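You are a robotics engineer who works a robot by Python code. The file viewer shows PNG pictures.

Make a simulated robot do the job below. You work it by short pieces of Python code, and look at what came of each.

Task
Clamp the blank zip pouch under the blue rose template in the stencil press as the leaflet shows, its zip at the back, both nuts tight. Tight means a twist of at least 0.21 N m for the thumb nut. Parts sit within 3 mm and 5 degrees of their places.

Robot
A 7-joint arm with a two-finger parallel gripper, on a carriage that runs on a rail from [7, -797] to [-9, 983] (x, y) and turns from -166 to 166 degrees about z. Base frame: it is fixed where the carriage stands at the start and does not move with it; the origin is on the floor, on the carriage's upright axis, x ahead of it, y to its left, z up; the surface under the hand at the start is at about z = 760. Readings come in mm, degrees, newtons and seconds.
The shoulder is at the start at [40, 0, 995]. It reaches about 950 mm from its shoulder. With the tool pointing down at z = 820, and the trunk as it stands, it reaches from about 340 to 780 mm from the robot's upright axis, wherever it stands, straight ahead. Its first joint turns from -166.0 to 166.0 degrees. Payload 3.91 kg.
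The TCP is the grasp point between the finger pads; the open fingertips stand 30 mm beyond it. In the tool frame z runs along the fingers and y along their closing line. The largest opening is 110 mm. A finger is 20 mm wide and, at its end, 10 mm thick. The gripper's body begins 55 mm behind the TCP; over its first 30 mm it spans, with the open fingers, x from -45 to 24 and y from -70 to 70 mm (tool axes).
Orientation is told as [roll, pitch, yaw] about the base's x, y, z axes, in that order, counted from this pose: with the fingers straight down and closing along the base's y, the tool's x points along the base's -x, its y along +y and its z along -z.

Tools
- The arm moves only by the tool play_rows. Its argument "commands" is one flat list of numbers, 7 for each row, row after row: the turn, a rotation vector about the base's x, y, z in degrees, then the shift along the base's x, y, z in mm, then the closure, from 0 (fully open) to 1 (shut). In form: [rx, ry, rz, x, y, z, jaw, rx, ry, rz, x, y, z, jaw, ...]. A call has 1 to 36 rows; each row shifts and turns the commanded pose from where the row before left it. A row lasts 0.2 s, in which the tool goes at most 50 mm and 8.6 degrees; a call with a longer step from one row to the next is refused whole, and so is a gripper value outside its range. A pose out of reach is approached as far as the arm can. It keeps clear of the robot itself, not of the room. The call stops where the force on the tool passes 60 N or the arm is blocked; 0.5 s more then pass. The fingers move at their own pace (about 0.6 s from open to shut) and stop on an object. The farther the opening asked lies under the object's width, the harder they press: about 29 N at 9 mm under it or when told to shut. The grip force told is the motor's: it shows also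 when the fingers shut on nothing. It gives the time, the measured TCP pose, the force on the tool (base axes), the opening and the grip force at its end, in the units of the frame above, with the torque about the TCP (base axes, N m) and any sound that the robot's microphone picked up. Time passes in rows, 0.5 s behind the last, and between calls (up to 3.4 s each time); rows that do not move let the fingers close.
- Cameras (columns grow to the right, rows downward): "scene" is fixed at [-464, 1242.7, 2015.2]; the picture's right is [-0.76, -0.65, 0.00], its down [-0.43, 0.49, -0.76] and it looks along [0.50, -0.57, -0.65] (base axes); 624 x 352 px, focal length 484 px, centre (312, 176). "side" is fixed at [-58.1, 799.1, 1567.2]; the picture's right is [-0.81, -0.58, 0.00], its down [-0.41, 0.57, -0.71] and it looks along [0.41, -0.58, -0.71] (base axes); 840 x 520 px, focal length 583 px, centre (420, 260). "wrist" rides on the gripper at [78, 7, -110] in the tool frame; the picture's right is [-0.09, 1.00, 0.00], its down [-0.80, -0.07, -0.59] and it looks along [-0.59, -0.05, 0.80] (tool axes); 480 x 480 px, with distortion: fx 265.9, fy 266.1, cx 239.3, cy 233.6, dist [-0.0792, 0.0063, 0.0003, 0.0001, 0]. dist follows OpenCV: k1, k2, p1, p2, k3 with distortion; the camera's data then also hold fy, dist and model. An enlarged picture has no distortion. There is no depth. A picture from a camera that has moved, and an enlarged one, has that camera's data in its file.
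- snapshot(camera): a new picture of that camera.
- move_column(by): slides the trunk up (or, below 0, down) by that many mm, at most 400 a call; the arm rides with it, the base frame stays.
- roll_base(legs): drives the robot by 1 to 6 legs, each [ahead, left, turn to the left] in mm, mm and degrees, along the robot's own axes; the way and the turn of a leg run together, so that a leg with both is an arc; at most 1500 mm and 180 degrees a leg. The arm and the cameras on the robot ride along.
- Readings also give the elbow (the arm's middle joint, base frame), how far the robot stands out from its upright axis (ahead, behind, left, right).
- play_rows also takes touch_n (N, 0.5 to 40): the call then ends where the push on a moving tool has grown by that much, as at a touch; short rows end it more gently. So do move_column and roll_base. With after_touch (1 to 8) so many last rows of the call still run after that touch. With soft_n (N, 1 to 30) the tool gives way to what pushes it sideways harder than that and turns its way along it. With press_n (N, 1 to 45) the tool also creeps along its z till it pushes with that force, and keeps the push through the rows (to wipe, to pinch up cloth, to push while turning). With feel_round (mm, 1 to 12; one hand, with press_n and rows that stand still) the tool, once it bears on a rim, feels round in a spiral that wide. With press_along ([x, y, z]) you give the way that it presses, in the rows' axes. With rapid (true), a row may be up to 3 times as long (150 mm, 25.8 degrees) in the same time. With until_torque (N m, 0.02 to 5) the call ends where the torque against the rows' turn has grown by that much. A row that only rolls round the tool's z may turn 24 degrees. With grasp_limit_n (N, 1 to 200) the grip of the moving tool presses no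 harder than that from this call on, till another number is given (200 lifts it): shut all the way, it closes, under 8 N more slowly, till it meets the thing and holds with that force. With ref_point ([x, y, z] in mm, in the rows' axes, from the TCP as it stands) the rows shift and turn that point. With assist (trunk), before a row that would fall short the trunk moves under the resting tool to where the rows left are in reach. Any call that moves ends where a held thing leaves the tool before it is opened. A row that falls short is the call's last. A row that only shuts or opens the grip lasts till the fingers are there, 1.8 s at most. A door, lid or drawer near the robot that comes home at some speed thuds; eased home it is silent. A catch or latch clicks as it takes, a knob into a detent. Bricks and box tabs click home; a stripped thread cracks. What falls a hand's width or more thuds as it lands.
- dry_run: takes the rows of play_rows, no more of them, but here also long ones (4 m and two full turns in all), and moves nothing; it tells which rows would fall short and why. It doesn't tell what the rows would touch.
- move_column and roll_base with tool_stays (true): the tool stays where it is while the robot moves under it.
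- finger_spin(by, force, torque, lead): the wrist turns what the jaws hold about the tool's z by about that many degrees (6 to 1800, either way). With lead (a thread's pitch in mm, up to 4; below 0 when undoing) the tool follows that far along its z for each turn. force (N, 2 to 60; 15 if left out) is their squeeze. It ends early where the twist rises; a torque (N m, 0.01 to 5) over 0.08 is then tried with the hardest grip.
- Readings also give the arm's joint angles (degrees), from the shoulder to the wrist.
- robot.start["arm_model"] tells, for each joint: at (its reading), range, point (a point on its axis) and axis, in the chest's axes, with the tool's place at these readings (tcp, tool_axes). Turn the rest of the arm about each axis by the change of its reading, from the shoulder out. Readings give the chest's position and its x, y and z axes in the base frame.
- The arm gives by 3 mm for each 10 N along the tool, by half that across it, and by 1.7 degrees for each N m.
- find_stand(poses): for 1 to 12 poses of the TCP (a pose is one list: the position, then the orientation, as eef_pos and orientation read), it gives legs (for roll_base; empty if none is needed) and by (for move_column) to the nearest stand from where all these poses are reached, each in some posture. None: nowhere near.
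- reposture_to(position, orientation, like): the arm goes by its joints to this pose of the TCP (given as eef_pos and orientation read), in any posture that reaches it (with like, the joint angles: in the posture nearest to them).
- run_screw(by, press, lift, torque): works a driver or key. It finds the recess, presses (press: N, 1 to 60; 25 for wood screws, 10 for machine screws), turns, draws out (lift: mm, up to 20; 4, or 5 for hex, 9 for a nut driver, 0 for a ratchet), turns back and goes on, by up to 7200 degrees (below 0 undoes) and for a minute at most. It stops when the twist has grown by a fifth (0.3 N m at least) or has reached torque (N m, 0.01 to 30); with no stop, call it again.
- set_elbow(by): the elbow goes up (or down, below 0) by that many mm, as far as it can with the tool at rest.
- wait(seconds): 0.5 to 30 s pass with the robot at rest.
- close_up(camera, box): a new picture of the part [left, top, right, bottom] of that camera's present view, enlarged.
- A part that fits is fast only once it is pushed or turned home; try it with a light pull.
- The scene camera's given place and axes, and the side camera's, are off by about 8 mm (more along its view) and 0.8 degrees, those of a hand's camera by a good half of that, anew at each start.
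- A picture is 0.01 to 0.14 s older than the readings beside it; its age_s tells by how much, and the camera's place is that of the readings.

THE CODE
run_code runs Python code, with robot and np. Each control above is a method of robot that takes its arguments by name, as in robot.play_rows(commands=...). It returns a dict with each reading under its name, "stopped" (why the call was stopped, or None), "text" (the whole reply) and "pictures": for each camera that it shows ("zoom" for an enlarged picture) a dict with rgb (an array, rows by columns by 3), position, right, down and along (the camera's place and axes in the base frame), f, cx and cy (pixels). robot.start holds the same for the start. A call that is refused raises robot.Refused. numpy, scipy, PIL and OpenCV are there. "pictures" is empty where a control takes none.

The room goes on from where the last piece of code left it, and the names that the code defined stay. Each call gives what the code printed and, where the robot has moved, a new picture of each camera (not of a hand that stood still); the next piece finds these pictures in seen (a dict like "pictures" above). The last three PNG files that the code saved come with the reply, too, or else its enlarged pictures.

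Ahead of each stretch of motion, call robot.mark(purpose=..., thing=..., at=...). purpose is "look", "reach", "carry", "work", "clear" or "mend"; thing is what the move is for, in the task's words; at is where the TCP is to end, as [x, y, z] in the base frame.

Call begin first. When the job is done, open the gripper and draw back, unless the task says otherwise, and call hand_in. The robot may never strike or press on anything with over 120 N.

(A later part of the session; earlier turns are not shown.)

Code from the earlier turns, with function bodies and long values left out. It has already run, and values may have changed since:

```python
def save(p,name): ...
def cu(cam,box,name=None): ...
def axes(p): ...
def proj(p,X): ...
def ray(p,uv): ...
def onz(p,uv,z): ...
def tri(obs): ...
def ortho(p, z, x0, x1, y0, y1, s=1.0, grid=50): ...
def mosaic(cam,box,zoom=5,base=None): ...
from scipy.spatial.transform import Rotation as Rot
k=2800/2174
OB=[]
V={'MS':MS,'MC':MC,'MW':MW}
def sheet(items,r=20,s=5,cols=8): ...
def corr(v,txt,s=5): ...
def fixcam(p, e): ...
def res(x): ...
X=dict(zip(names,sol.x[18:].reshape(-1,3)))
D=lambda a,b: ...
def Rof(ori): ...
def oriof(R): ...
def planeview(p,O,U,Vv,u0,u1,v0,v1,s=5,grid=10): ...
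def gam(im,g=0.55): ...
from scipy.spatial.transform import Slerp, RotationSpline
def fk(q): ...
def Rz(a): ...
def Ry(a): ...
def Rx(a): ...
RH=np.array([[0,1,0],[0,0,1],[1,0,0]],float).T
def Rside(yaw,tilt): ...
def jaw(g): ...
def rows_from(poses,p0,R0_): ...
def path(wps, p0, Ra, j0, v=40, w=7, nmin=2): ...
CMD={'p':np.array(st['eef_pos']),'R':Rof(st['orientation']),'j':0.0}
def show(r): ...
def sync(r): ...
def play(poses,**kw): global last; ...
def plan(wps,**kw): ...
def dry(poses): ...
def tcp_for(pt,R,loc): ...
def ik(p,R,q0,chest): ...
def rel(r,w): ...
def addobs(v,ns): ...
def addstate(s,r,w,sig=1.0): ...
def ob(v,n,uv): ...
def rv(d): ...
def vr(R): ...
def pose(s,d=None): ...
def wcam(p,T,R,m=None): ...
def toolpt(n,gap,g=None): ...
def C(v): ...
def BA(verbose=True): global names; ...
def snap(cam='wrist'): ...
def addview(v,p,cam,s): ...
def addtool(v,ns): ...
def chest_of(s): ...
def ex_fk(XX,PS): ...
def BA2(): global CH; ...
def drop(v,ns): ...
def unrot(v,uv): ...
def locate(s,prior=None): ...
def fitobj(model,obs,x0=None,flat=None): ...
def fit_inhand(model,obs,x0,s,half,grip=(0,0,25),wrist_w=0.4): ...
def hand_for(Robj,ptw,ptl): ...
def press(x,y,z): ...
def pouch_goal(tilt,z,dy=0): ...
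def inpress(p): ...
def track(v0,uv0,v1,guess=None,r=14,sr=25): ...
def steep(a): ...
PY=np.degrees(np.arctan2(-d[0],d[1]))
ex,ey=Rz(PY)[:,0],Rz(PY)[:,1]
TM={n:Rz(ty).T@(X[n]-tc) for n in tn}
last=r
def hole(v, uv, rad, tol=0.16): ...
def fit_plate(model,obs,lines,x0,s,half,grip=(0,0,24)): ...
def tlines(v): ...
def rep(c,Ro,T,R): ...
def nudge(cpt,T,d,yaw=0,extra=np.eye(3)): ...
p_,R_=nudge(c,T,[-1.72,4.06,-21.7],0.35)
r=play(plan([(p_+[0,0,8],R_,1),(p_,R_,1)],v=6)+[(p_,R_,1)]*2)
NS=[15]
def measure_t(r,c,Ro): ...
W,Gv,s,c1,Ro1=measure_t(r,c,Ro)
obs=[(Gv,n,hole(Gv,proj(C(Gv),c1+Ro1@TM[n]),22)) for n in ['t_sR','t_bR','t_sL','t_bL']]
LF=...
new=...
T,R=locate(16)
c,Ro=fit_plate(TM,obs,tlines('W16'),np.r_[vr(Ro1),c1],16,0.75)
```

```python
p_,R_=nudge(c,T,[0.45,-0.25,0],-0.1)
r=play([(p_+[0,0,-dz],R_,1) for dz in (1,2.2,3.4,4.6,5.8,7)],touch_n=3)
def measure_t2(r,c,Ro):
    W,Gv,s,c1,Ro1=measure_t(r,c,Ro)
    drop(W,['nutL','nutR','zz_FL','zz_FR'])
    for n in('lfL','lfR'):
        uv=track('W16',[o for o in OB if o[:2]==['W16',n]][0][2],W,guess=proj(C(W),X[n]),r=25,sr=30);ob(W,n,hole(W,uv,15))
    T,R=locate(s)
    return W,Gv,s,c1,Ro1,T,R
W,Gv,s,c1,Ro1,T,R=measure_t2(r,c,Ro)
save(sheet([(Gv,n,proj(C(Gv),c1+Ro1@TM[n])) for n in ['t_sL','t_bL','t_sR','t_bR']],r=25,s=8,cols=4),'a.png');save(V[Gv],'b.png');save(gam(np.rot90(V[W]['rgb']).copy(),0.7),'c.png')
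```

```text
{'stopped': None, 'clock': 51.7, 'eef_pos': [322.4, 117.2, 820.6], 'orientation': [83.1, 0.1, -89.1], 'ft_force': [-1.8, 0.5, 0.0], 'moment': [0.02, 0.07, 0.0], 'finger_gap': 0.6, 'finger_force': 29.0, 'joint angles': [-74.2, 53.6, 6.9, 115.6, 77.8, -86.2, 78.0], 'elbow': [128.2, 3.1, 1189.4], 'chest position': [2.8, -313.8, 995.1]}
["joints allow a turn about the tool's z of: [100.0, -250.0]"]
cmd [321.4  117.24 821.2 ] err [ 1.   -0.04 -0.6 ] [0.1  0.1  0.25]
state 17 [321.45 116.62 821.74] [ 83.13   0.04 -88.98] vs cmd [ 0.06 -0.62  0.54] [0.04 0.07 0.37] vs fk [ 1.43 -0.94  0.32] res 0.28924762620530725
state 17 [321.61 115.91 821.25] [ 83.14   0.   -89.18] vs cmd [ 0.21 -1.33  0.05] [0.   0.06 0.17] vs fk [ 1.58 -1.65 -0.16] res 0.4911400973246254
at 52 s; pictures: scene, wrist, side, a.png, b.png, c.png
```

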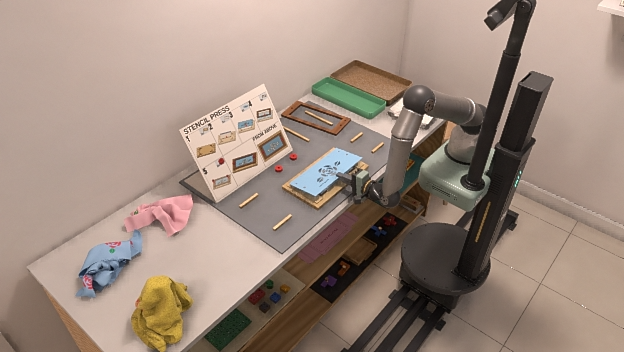

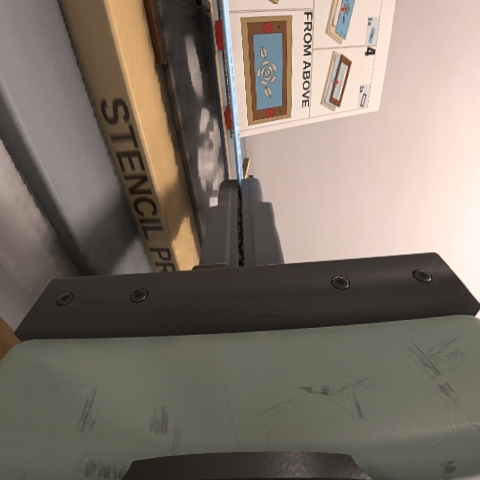

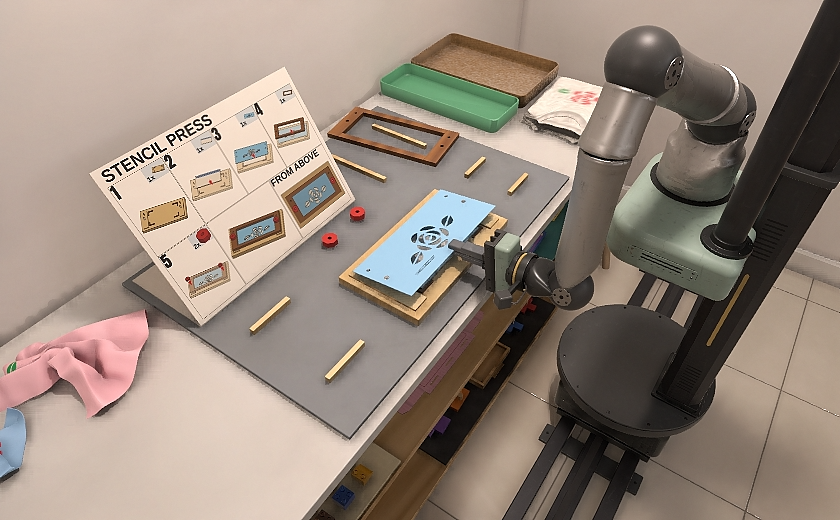

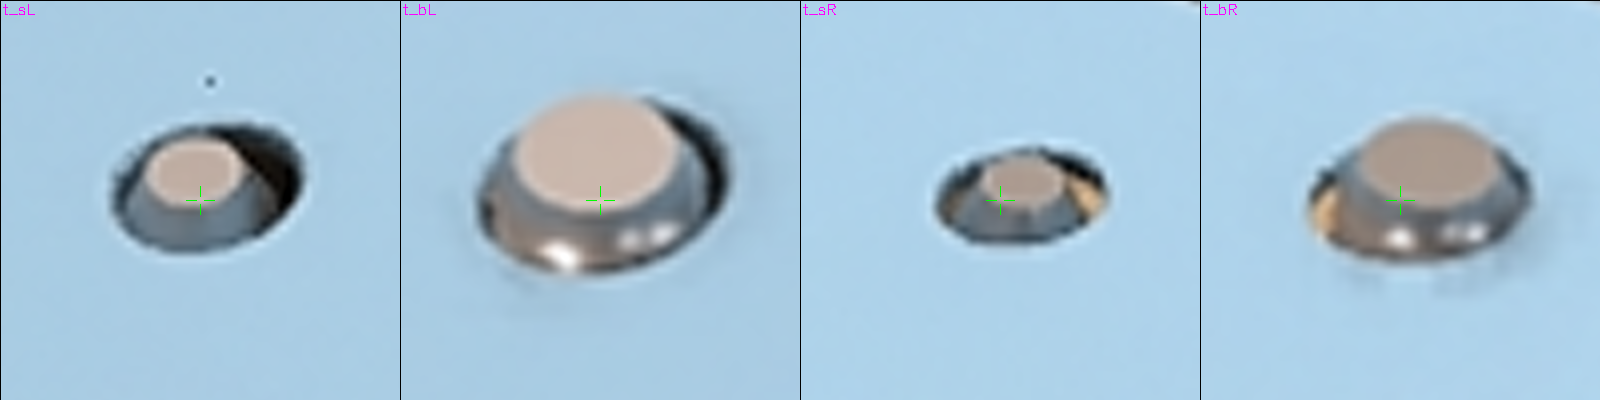

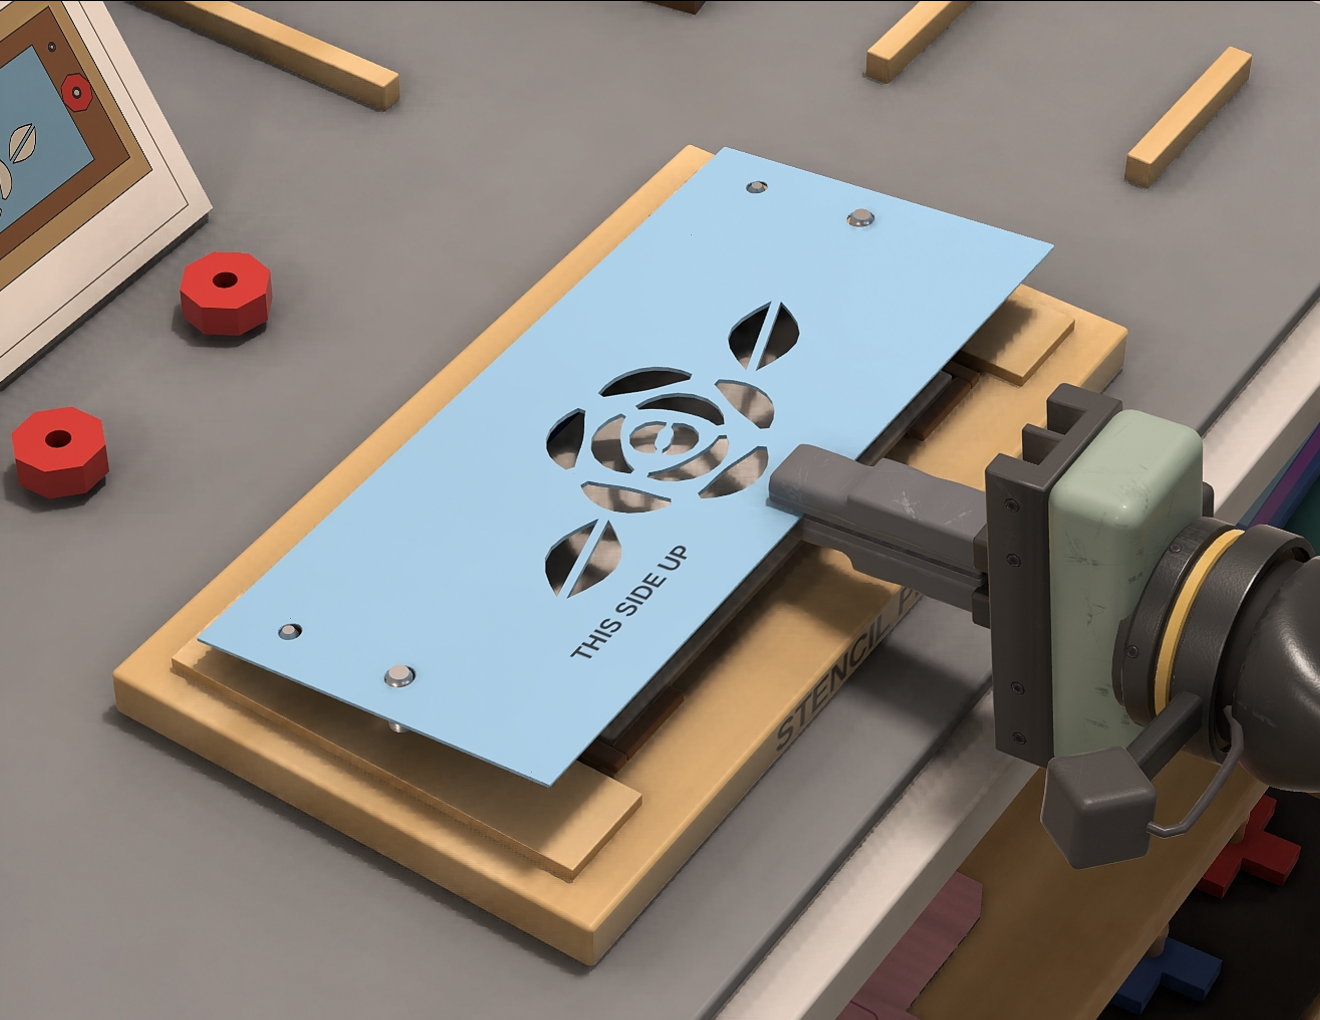

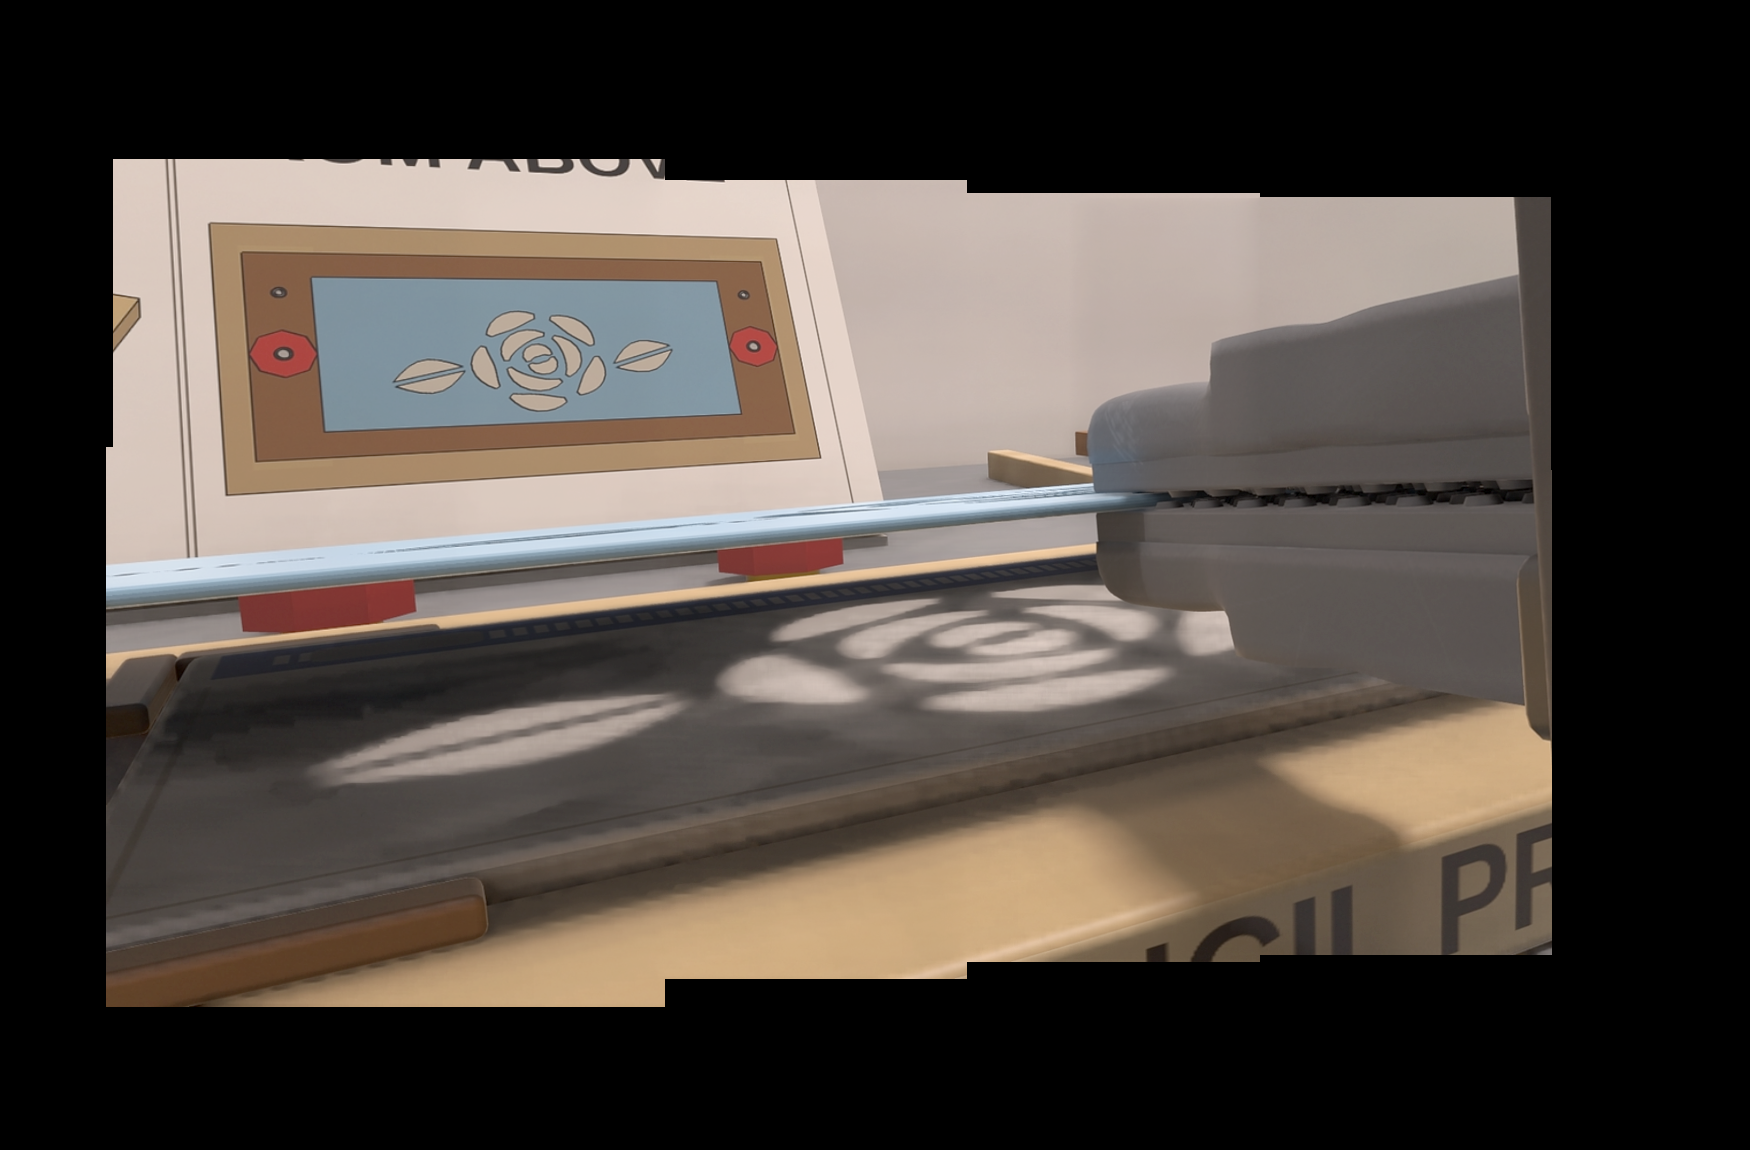

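```python
p0=CMD['p'].copy();R_=CMD['R']
r=play([(p0+[-0.25,0.2,-dz],R_,1) for dz in (1.5,3.5,5.5,7)],touch_n=4)
if not r['stopped'] and abs(r['moment'][1])<0.25:
    robot.mark(purpose='clear',thing='blue rose template',at=[300,116,816])
    tl=np.array([0,-8,30.]);tip0=CMD['p']+R_@tl;print(tip0)
    poses=[(CMD['p'],R_,jaw(16))]
    for t,dx in [(0.3,1),(0.7,4),(1,8),(1,12),(1,16),(1,20)]:
        Q=rv(ey*(7*t))@R_;poses.append((tcp_for(tip0+[-dx,0,(799.7-tip0[2])*t],Q,tl),Q,jaw(16)))
    r=play(poses)
w=snap();addstate(18,r,w)
addview('G18',mosaic('side',[320,165,540,335],6),'side',18);addview('W18',mosaic('wrist',[150,0,300,270],5),'wrist',18)
save(V['G18'],'b.png');save(gam(np.rot90(V['W18']['rgb']).copy(),0.7),'c.png')
```

```text
{'stopped': None, 'clock': 53.0, 'eef_pos': [322.2, 116.7, 813.7], 'orientation': [83.1, 0.0, -89.2], 'ft_force': [-0.2, -0.1, -0.4], 'moment': [-0.01, 0.08, -0.02], 'finger_gap': 0.6, 'finger_force': 28.7, 'joint angles': [-74.2, 54.8, 6.9, 114.9, 77.7, -86.3, 78.5], 'elbow': [130.4, 7.0, 1186.5], 'chest position': [2.8, -313.9, 995.1]}
["joints allow a turn about the tool's z of: [100.0, -250.0]"]
cmd [321.15 117.44 814.2 ] err [ 1.05 -0.74 -0.5 ] [-0.    0.1   0.15]
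[349.99 117.77 802.7 ]
{'stopped': None, 'clock': 55.0, 'eef_pos': [301.7, 118.4, 814.2], 'orientation': [76.0, 0.1, -89.1], 'ft_force': [0.4, 0.0, -0.1], 'moment': [0.0, -0.01, -0.01], 'finger_gap': 15.5, 'finger_force': 0.1, 'joint angles': [-73.1, 51.2, 10.4, 116.9, 80.5, -81.8, 76.2], 'elbow': [129.9, -8.3, 1204.3], 'chest position': [2.8, -313.9, 995.1]}
["joints allow a turn about the tool's z of: [100.0, -250.0]"]
cmd [302.77 117.45 814.63] err [-1.07  0.95 -0.43] [0.07 0.2  0.25]
at 55 s; pictures: scene, wrist, side, b.png, c.png
```

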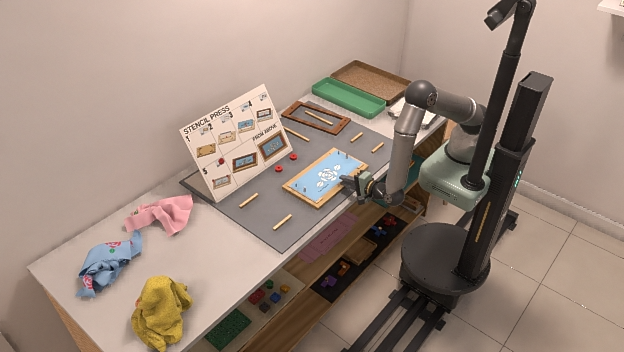

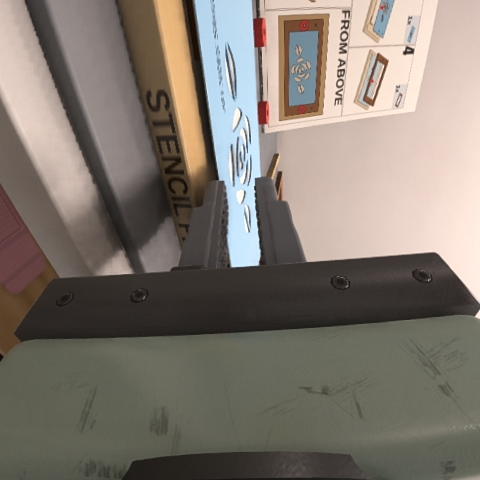

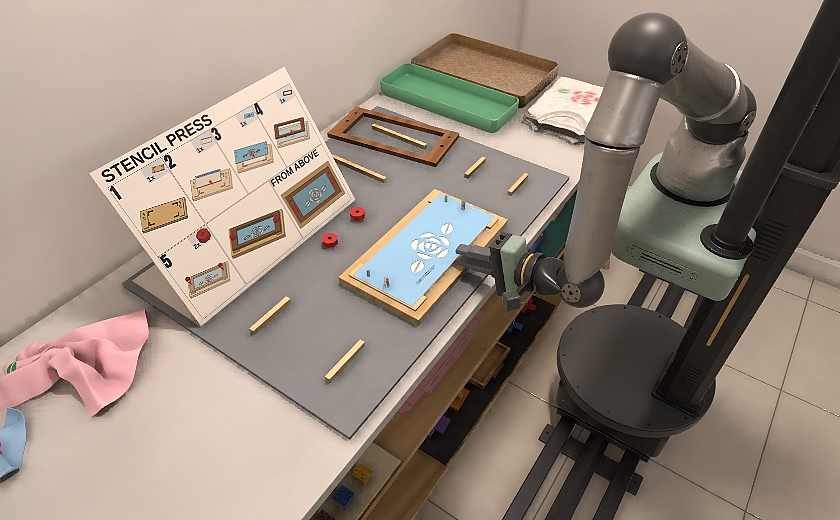

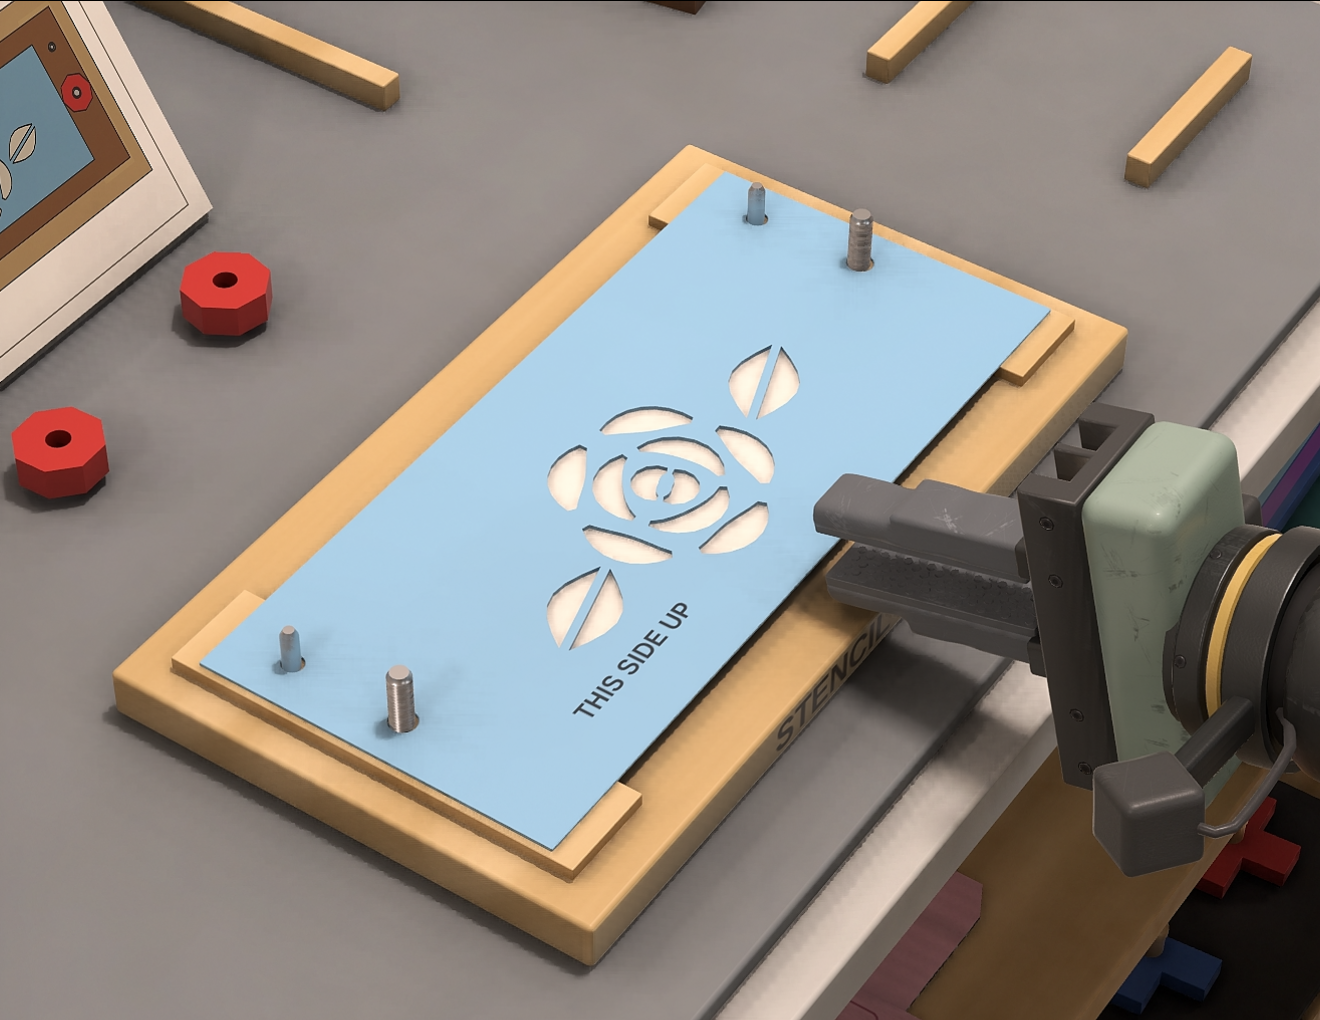

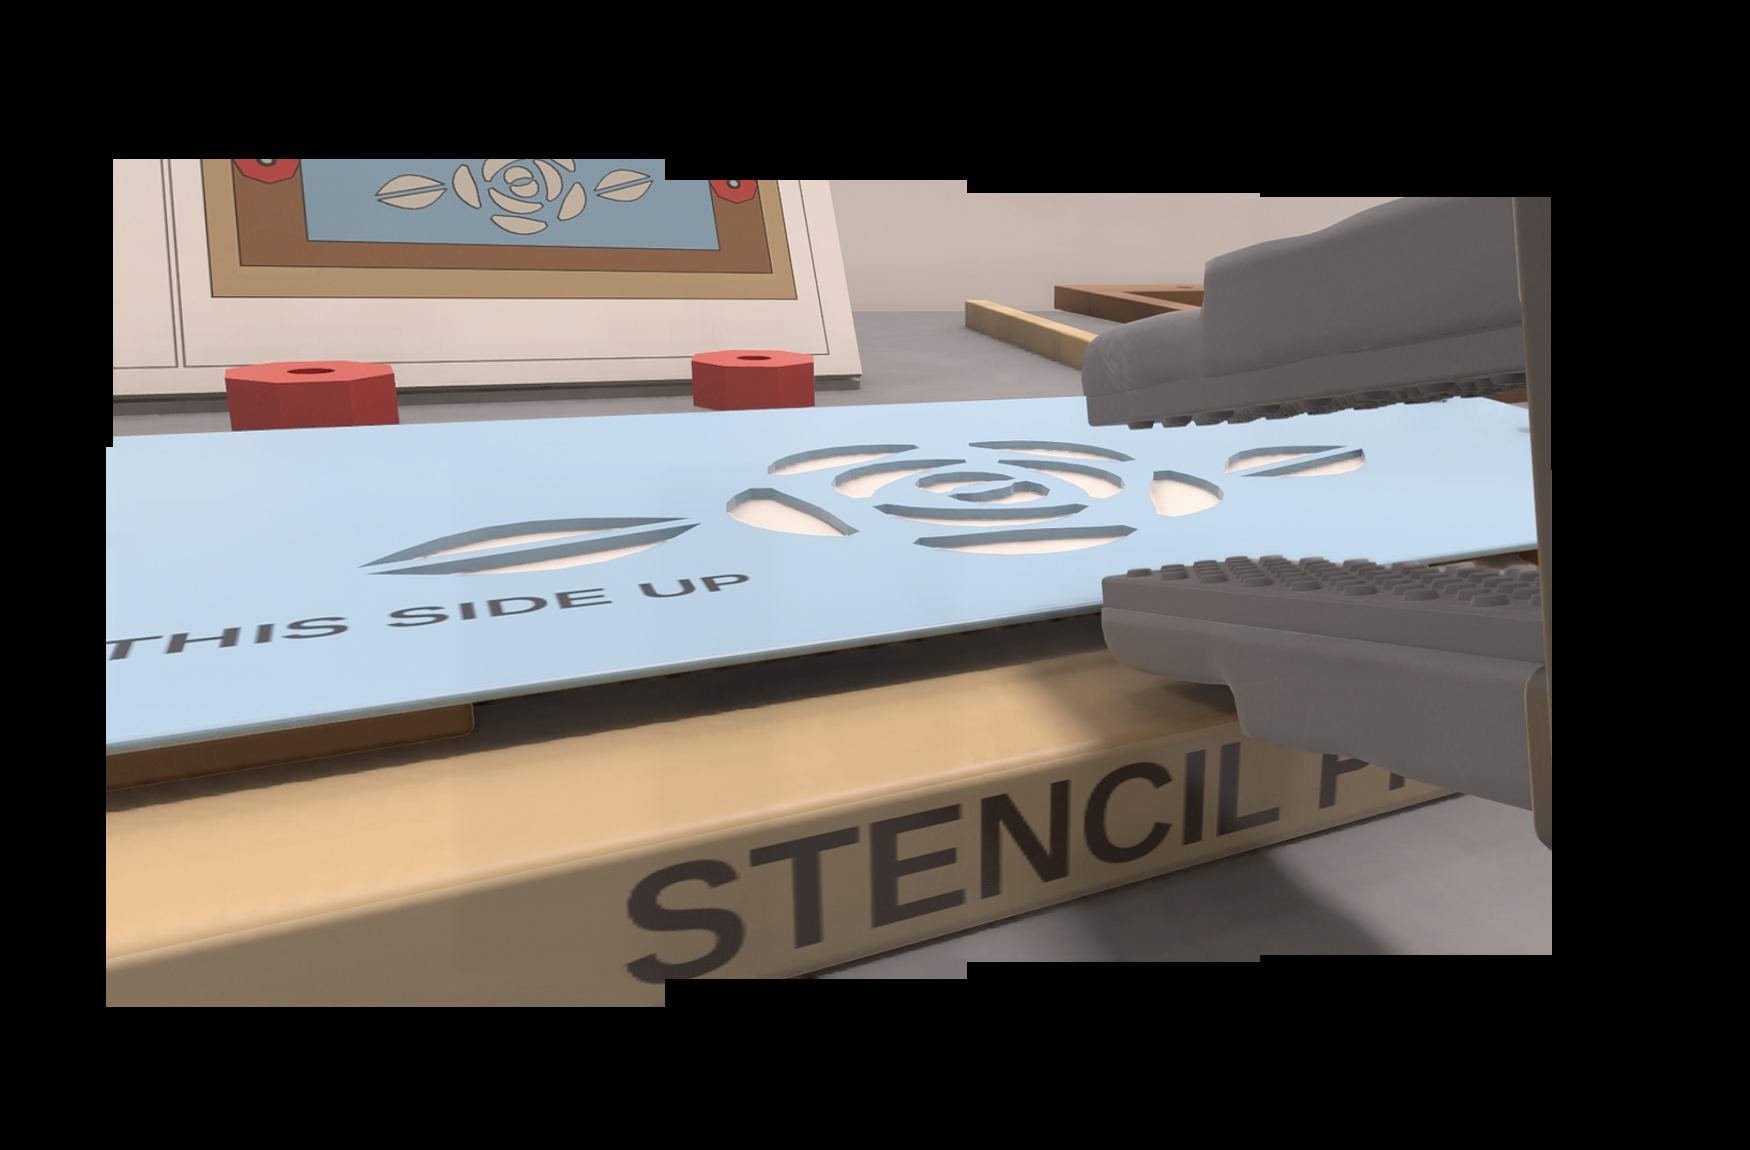

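```python
print('template corners',[inpress(onz(C('G18'),uv,793.2)) for uv in [(552,848),(1051,311),(724,170),(199,663)]])
fn=[n for n in X if n[:2]=='f_']
fc=(X['f_bN']+X['f_bF'])/2;d=X['f_bF']-X['f_bN'];fy=np.degrees(np.arctan2(-d[0],d[1]))
FM={n:Rz(fy).T@(X[n]-fc) for n in fn};print(fc,fy,FM)
addview('G18f',mosaic('side',[320,100,470,175],6),'side',18)
save(planeview(C('G18f'),fc,-Rz(fy)[:,1],-Rz(fy)[:,0],-160,160,-100,90,s=5,grid=10),'a.png')
Rf=Rside(fy,90);pf=fc+Rz(fy)@[60,0,0];pf[2]=769.5+1.2+30.5
Rm=Slerp([0,1],Rot.from_matrix([CMD['R'],Rf]));J=jaw(44)
poses=plan([(CMD['p']+[4,-2,32],Rm(0.07).as_matrix(),J),(np.array([400,40,895.]),Rm(0.35).as_matrix(),J),(np.array([620,-160,890.]),Rm(0.85).as_matrix(),J),(pf+[-3,3,55],Rf,J),(pf+[0,0,25],Rf,J)],v=38,w=7)
poses=[(p,R_,J if i>3 else jaw(16)) for i,(p,R_,j) in enumerate(poses)]
rest=[(pf,Rf,J),(pf+[0,0,70],Rf,J),(press(60,0,870),Rside(PY,90),J),(press(60,0,825),Rside(PY,90),J)]
dry(poses+rest)
q=np.array(last['joint angles']);ch=np.array(last['chest position'])
for i,(p,R_,j) in enumerate(poses+path(rest,poses[-1][0],Rf,0)):
    q,e=ik(p,R_,q,ch)
    if i%3==0: print(i,p.round(0),q.round(0),round(e,1),(fk(q)[2][[3,5]]+ch).round(0).ravel(),'low tip',min((p+R_@[a,b,30])[2] for a in(-10,10) for b in (-32,32)).round(0))
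```

```text
template corners [array([-66.03, 145.47, 793.2 ]), array([ -66.89, -145.06,  793.2 ]), array([  65.93, -146.44,  793.2 ]), array([ 65.12, 145.97, 793.2 ])]
[ 705.25 -173.02  781.01] -80.51987521500489 {'f_bN': array([   0.  , -130.1 ,    0.04]), 'f_sN': array([  41.91, -130.11,    0.02]), 'f_bF': array([ -0.  , 130.1 ,  -0.04]), 'f_sF': array([ 41.85, 130.05,  -0.04]), 'f_NL': array([ -69.76, -146.04,   -0.1 ]), 'f_NR': array([  69.81, -145.7 ,   -0.13]), 'f_FL': array([-70.32, 145.28,  -0.05]), 'f_FR': array([ 69.41, 145.19,  -0.03])}
23 every row is in reach
0 [303. 117. 826.] [-72.  49.  11. 117.  82. -81.  75.] 0.0 [ 131.  -15. 1215.  105.  119.  880.] low tip 787.0
3 [339.  91. 878.] [-63.  37.  14. 117.  93. -71.  72.] 0.0 [ 152.  -78. 1274.  159.  120.  971.] low tip 835.0
6 [418.  25. 895.] [-48.  30.  14. 117. 103. -56.  66.] 0.0 [ 183. -145. 1307.  272.   72. 1031.] low tip 850.0
9 [500. -52. 894.] [-30.  28.  14. 112. 120. -44.  50.] 0.0 [ 222. -201. 1312.  398.   -4. 1065.] low tip 851.0
12 [ 589. -134.  891.] [ -8.  35.  21.  97. 142. -46.  26.] 0.0 [ 284. -265. 1287.  536. -100. 1086.] low tip 853.0
15 [ 687. -210.  876.] [  4.  50.  25.  71. 154. -61.  12.] 0.0 [ 358. -318. 1211.  674. -200. 1080.] low tip 843.0
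18 [ 715. -232.  826.] [  5.  60.  25.  60. 156. -64.   9.] 0.0 [ 389. -328. 1156.  715. -232. 1031.] low tip 796.0
21 [ 715. -232.  847.] [  5.  59.  25.  60. 157. -66.   9.] 0.0 [ 385. -328. 1164.  715. -232. 1052.] low tip 817.0
24 [ 699. -209.  871.] [  5.  55.  28.  64. 155. -67.   0.] 0.0 [ 374. -325. 1185.  699. -209. 1076.] low tip 841.0
27 [ 636. -122.  871.] [  1.  50.  33.  76. 152. -62.  -5.] 0.0 [ 354. -300. 1216.  636. -122. 1076.] low tip 841.0
30 [556. -11. 871.] [ -7.  47.  37.  84. 149. -59.  -6.] 0.0 [ 337. -253. 1231.  556.  -11. 1076.] low tip 841.0
33 [488.  83. 871.] [-16.  49.  41.  84. 146. -61. -10.] 0.0 [ 327. -204. 1225.  488.   83. 1076.] low tip 841.0
36 [464. 117. 865.] [-19.  51.  44.  82. 143. -62. -20.] 0.0 [ 329. -187. 1214.  464.  117. 1070.] low tip 835.0
at 55 s; pictures: scene, wrist, side, a.png
```

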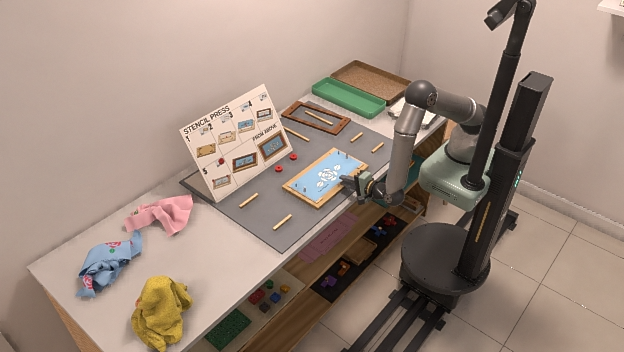

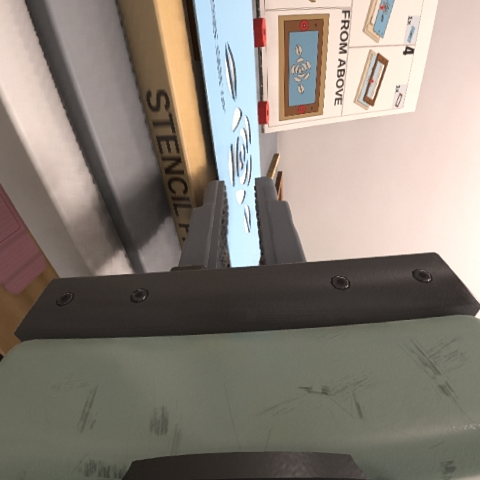

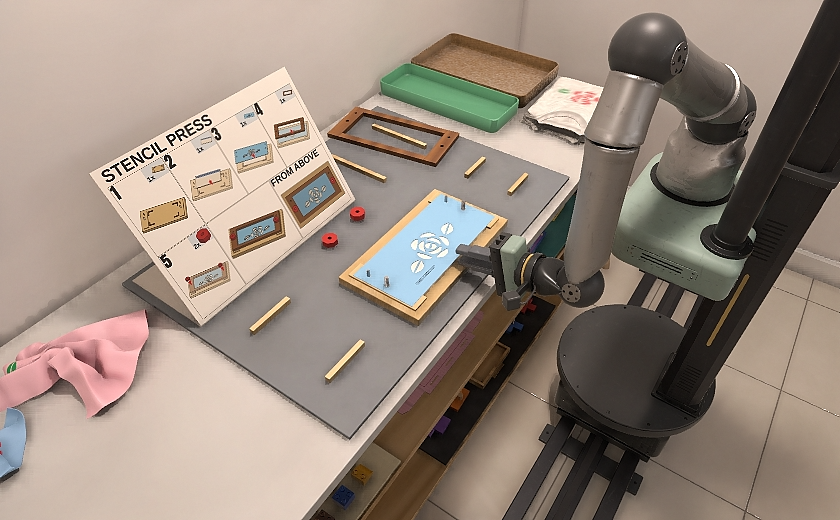

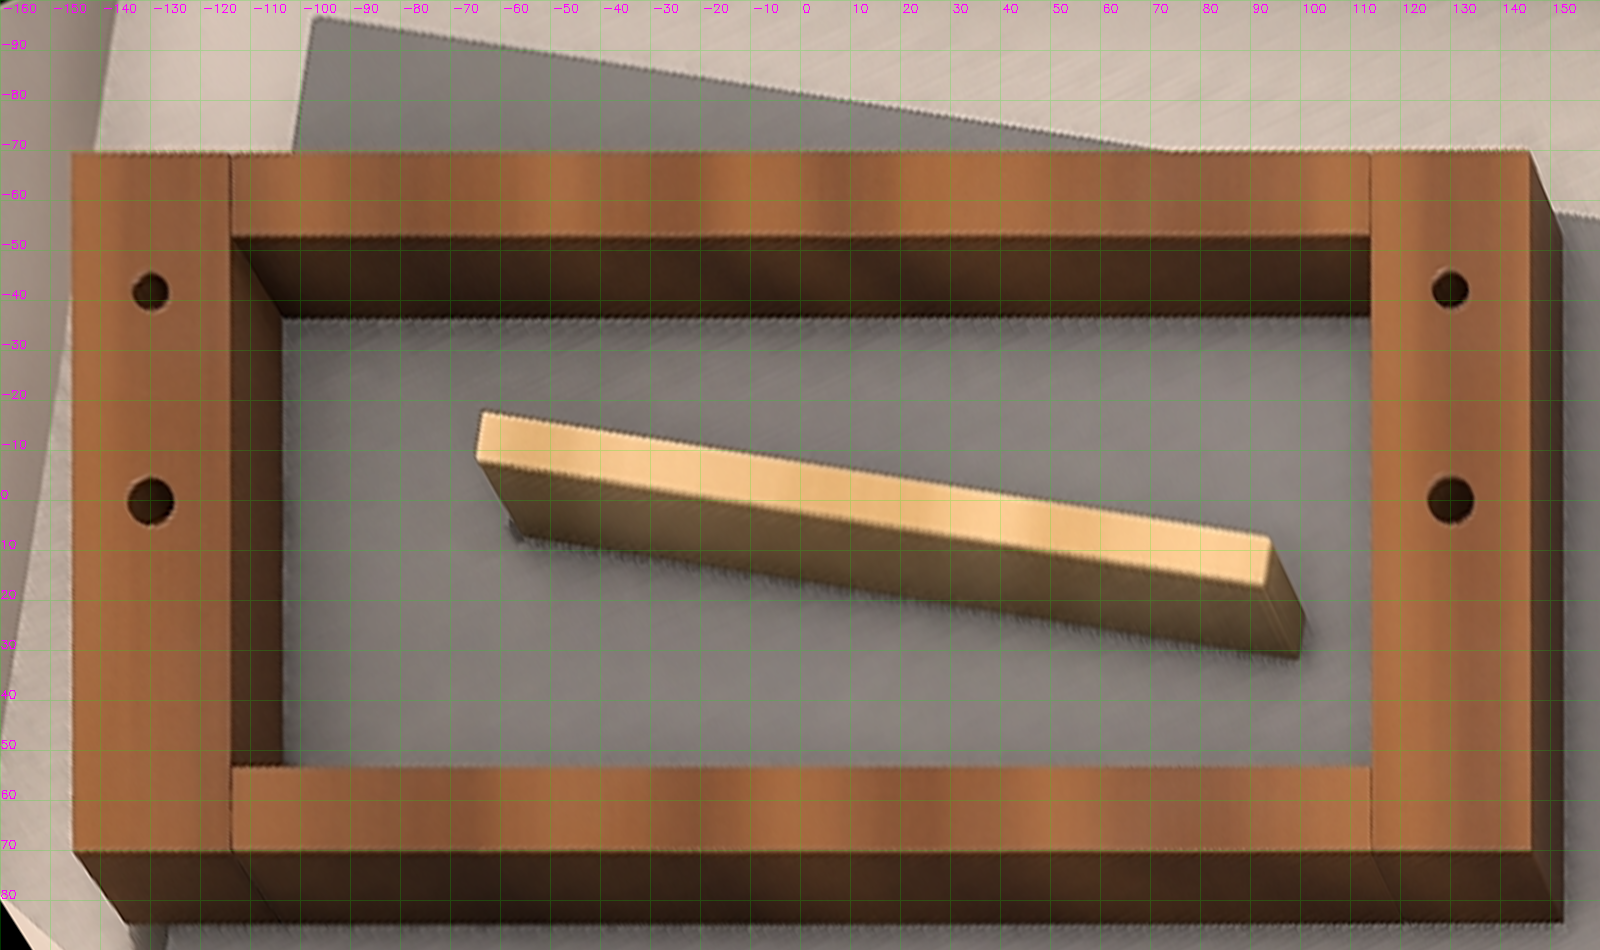

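```python
pf=fc+Rz(fy)@[61.4,0,0];pf[2]=769.5+1.2+30.5;J=jaw(40)
robot.mark(purpose='reach',thing='stencil press frame',at=pf.tolist())
poses=plan([(CMD['p']+[4,-2,32],Rm(0.07).as_matrix(),J),(np.array([400,40,890.]),Rm(0.35).as_matrix(),J),(np.array([620,-160,880.]),Rm(0.85).as_matrix(),J),(pf+[-3,3,48],Rf,J),(pf+[0,0,20],Rf,J)],v=38,w=7)
poses=[(p,R_,J if i>3 else jaw(16)) for i,(p,R_,j) in enumerate(poses)]
r=play(poses);w=snap();addstate(19,r,w);rel(r,w)
addview('W19',mosaic('wrist',[0,0,480,270],3),'wrist',19);addview('G19',mosaic('side',[320,50,470,175],6),'side',19)
T,R=locate(19)
save(planeview(C('W19'),fc,-Rz(fy)[:,1],-Rz(fy)[:,0],-130,70,-110,60,s=5,grid=10),'a.png');save(V['G19'],'b.png')
```

```text
{'stopped': None, 'clock': 59.1, 'eef_pos': [715.5, -233.5, 820.6], 'orientation': [0.1, -0.1, -170.6], 'ft_force': [-0.5, 0.4, 0.8], 'moment': [-0.02, -0.01, 0.01], 'finger_gap': 40.3, 'finger_force': 0.0, 'joint angles': [10.1, 63.4, 37.3, 60.0, 143.7, -66.9, 15.2], 'elbow': [392.8, -354.3, 1137.7], 'chest position': [2.9, -313.9, 995.6]}
["joints allow a turn about the tool's z of: [160.0, -200.0]"]
cmd [ 715.37 -233.58  821.2 ] err [ 0.13  0.08 -0.6 ] [-0.12  0.08 -0.08]
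cam in tool [  79.04    5.91 -111.13] fk-eef [0.62 2.54 0.21] [-0.06 -0.17  0.17]
state 19 [ 715.77 -232.19  820.49] [   0.15   -0.02 -170.51] vs cmd [ 0.4   1.39 -0.71] [-0.15 -0.    0.01] vs fk [-0.27 -1.31  0.11] res 0
at 59 s; pictures: scene, wrist, side, a.png, b.png
```

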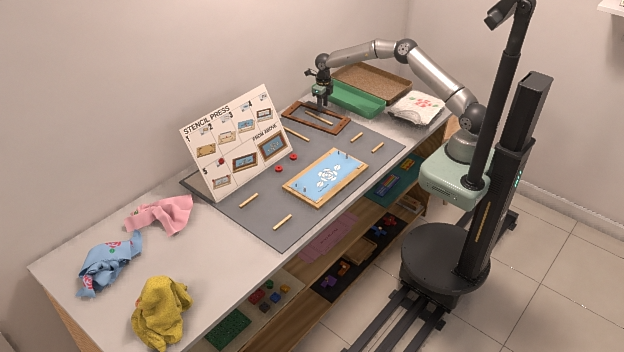

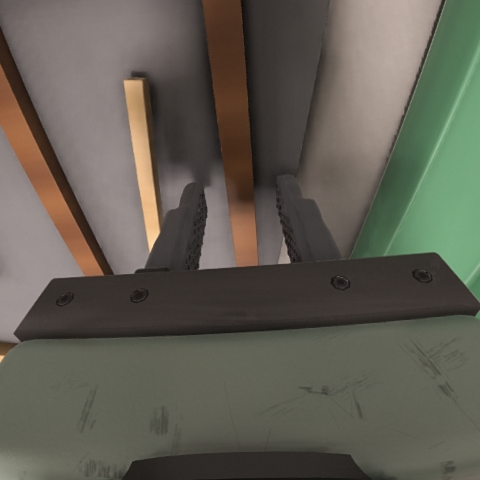

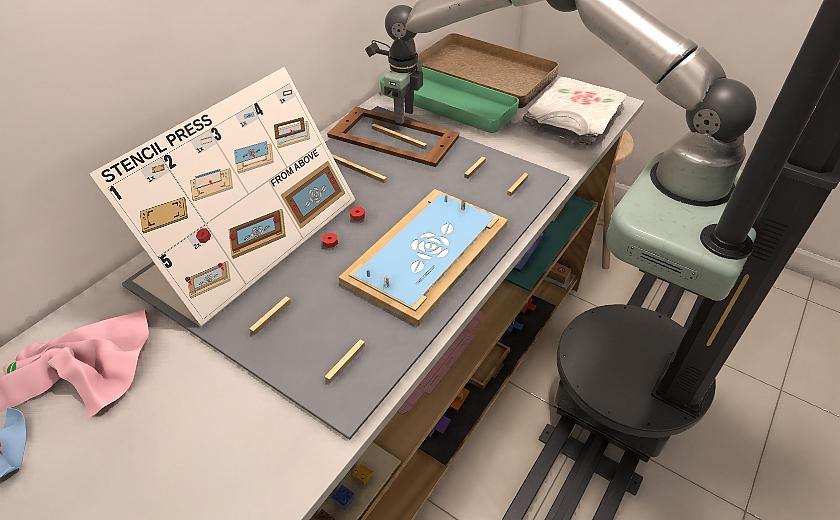

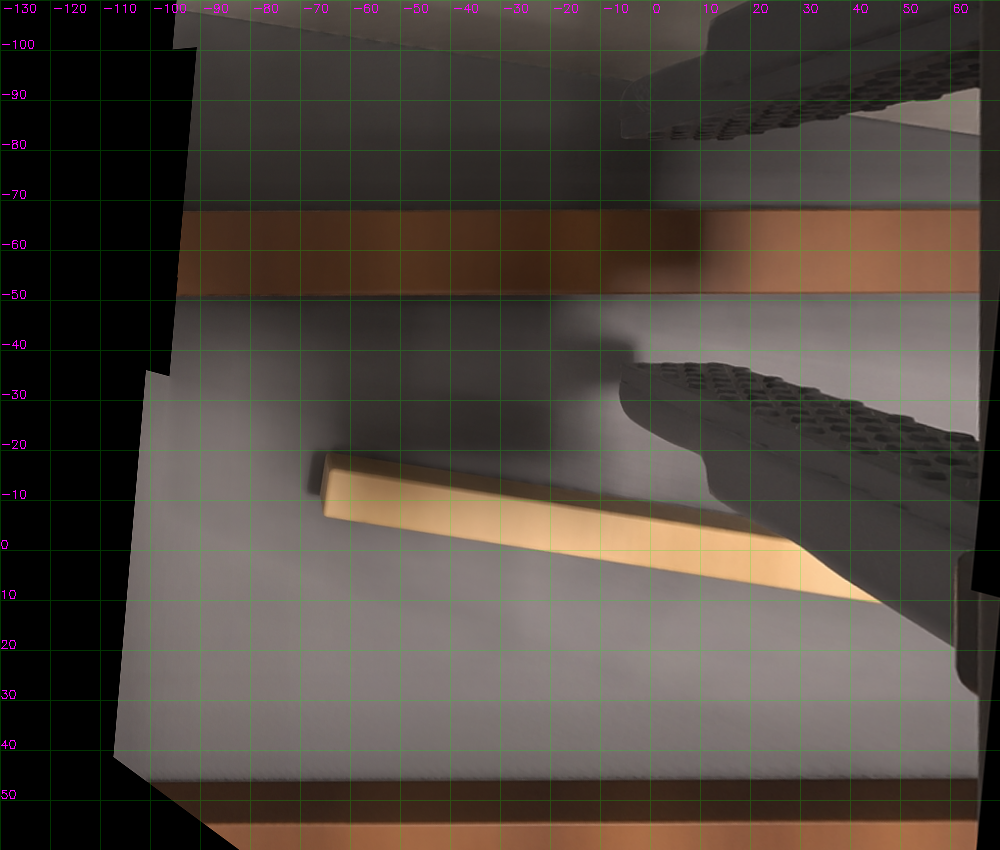

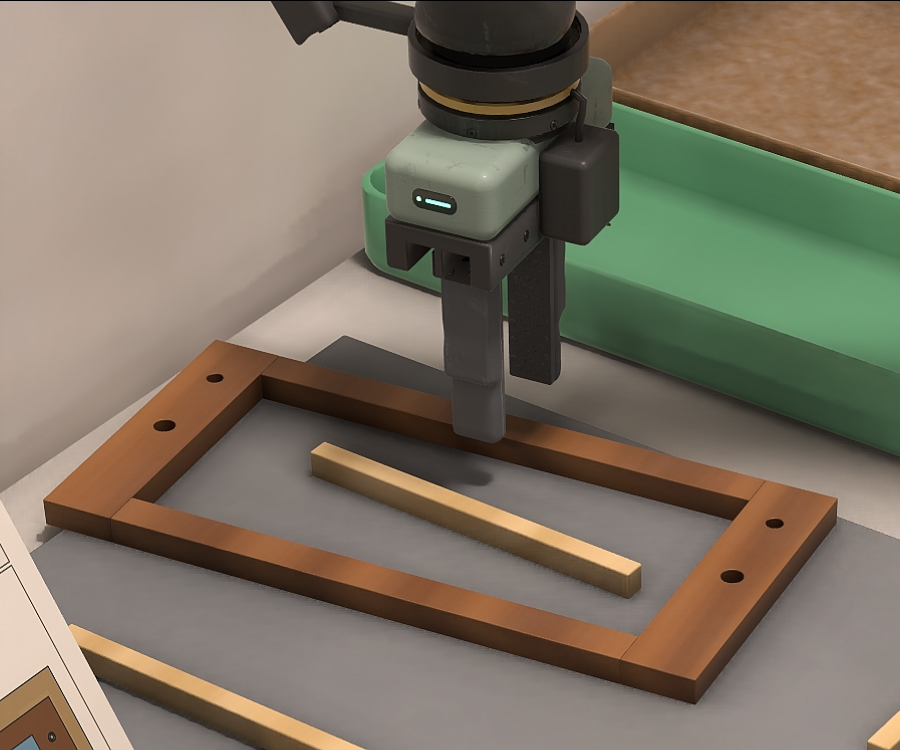

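```python
pg=CMD['p']+[0,0.2,-19.6]
r=play(plan([(pg,Rf,J)],v=8)+[(pg,Rf,1.0)])
if 14<r['finger_gap']<18:
    robot.mark(purpose='carry',thing='stencil press frame',at=press(61.4,0,824.5).tolist())
    r=play(plan([(pg+[0,0,30],Rf,1.0)],v=10))
    save(cu('side',[320,60,470,175]),'b.png')
```

```text
{'stopped': None, 'clock': 60.7, 'eef_pos': [714.8, -233.2, 801.9], 'orientation': [0.0, -0.1, -170.6], 'ft_force': [-0.9, 1.2, 0.9], 'moment': [-0.03, 0.05, 0.02], 'finger_gap': 16.4, 'finger_force': 28.9, 'joint angles': [10.0, 64.7, 36.9, 60.6, 143.0, -65.1, 15.6], 'elbow': [397.3, -353.7, 1129.5], 'chest position': [2.8, -313.9, 995.6]}
["joints allow a turn about the tool's z of: [160.0, -200.0]"]
cmd [ 715.37 -233.38  801.6 ] err [-0.57  0.18  0.3 ] [-0.02  0.1  -0.08]
{'stopped': None, 'clock': 62.1, 'eef_pos': [715.5, -233.1, 831.5], 'orientation': [0.0, -0.1, -170.6], 'ft_force': [0.1, 0.1, -2.4], 'moment': [-0.04, 0.01, 0.03], 'finger_gap': 16.4, 'finger_force': 29.2, 'joint angles': [10.2, 62.9, 38.0, 59.6, 143.8, -68.3, 15.0], 'elbow': [391.7, -356.8, 1143.7], 'chest position': [2.9, -313.9, 995.6]}
["joints allow a turn about the tool's z of: [160.0, -200.0]"]
cmd [ 715.37 -233.38  831.6 ] err [ 0.13  0.28 -0.1 ] [-0.02  0.1  -0.08]
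at 62 s; pictures: scene, wrist, side, b.png
```

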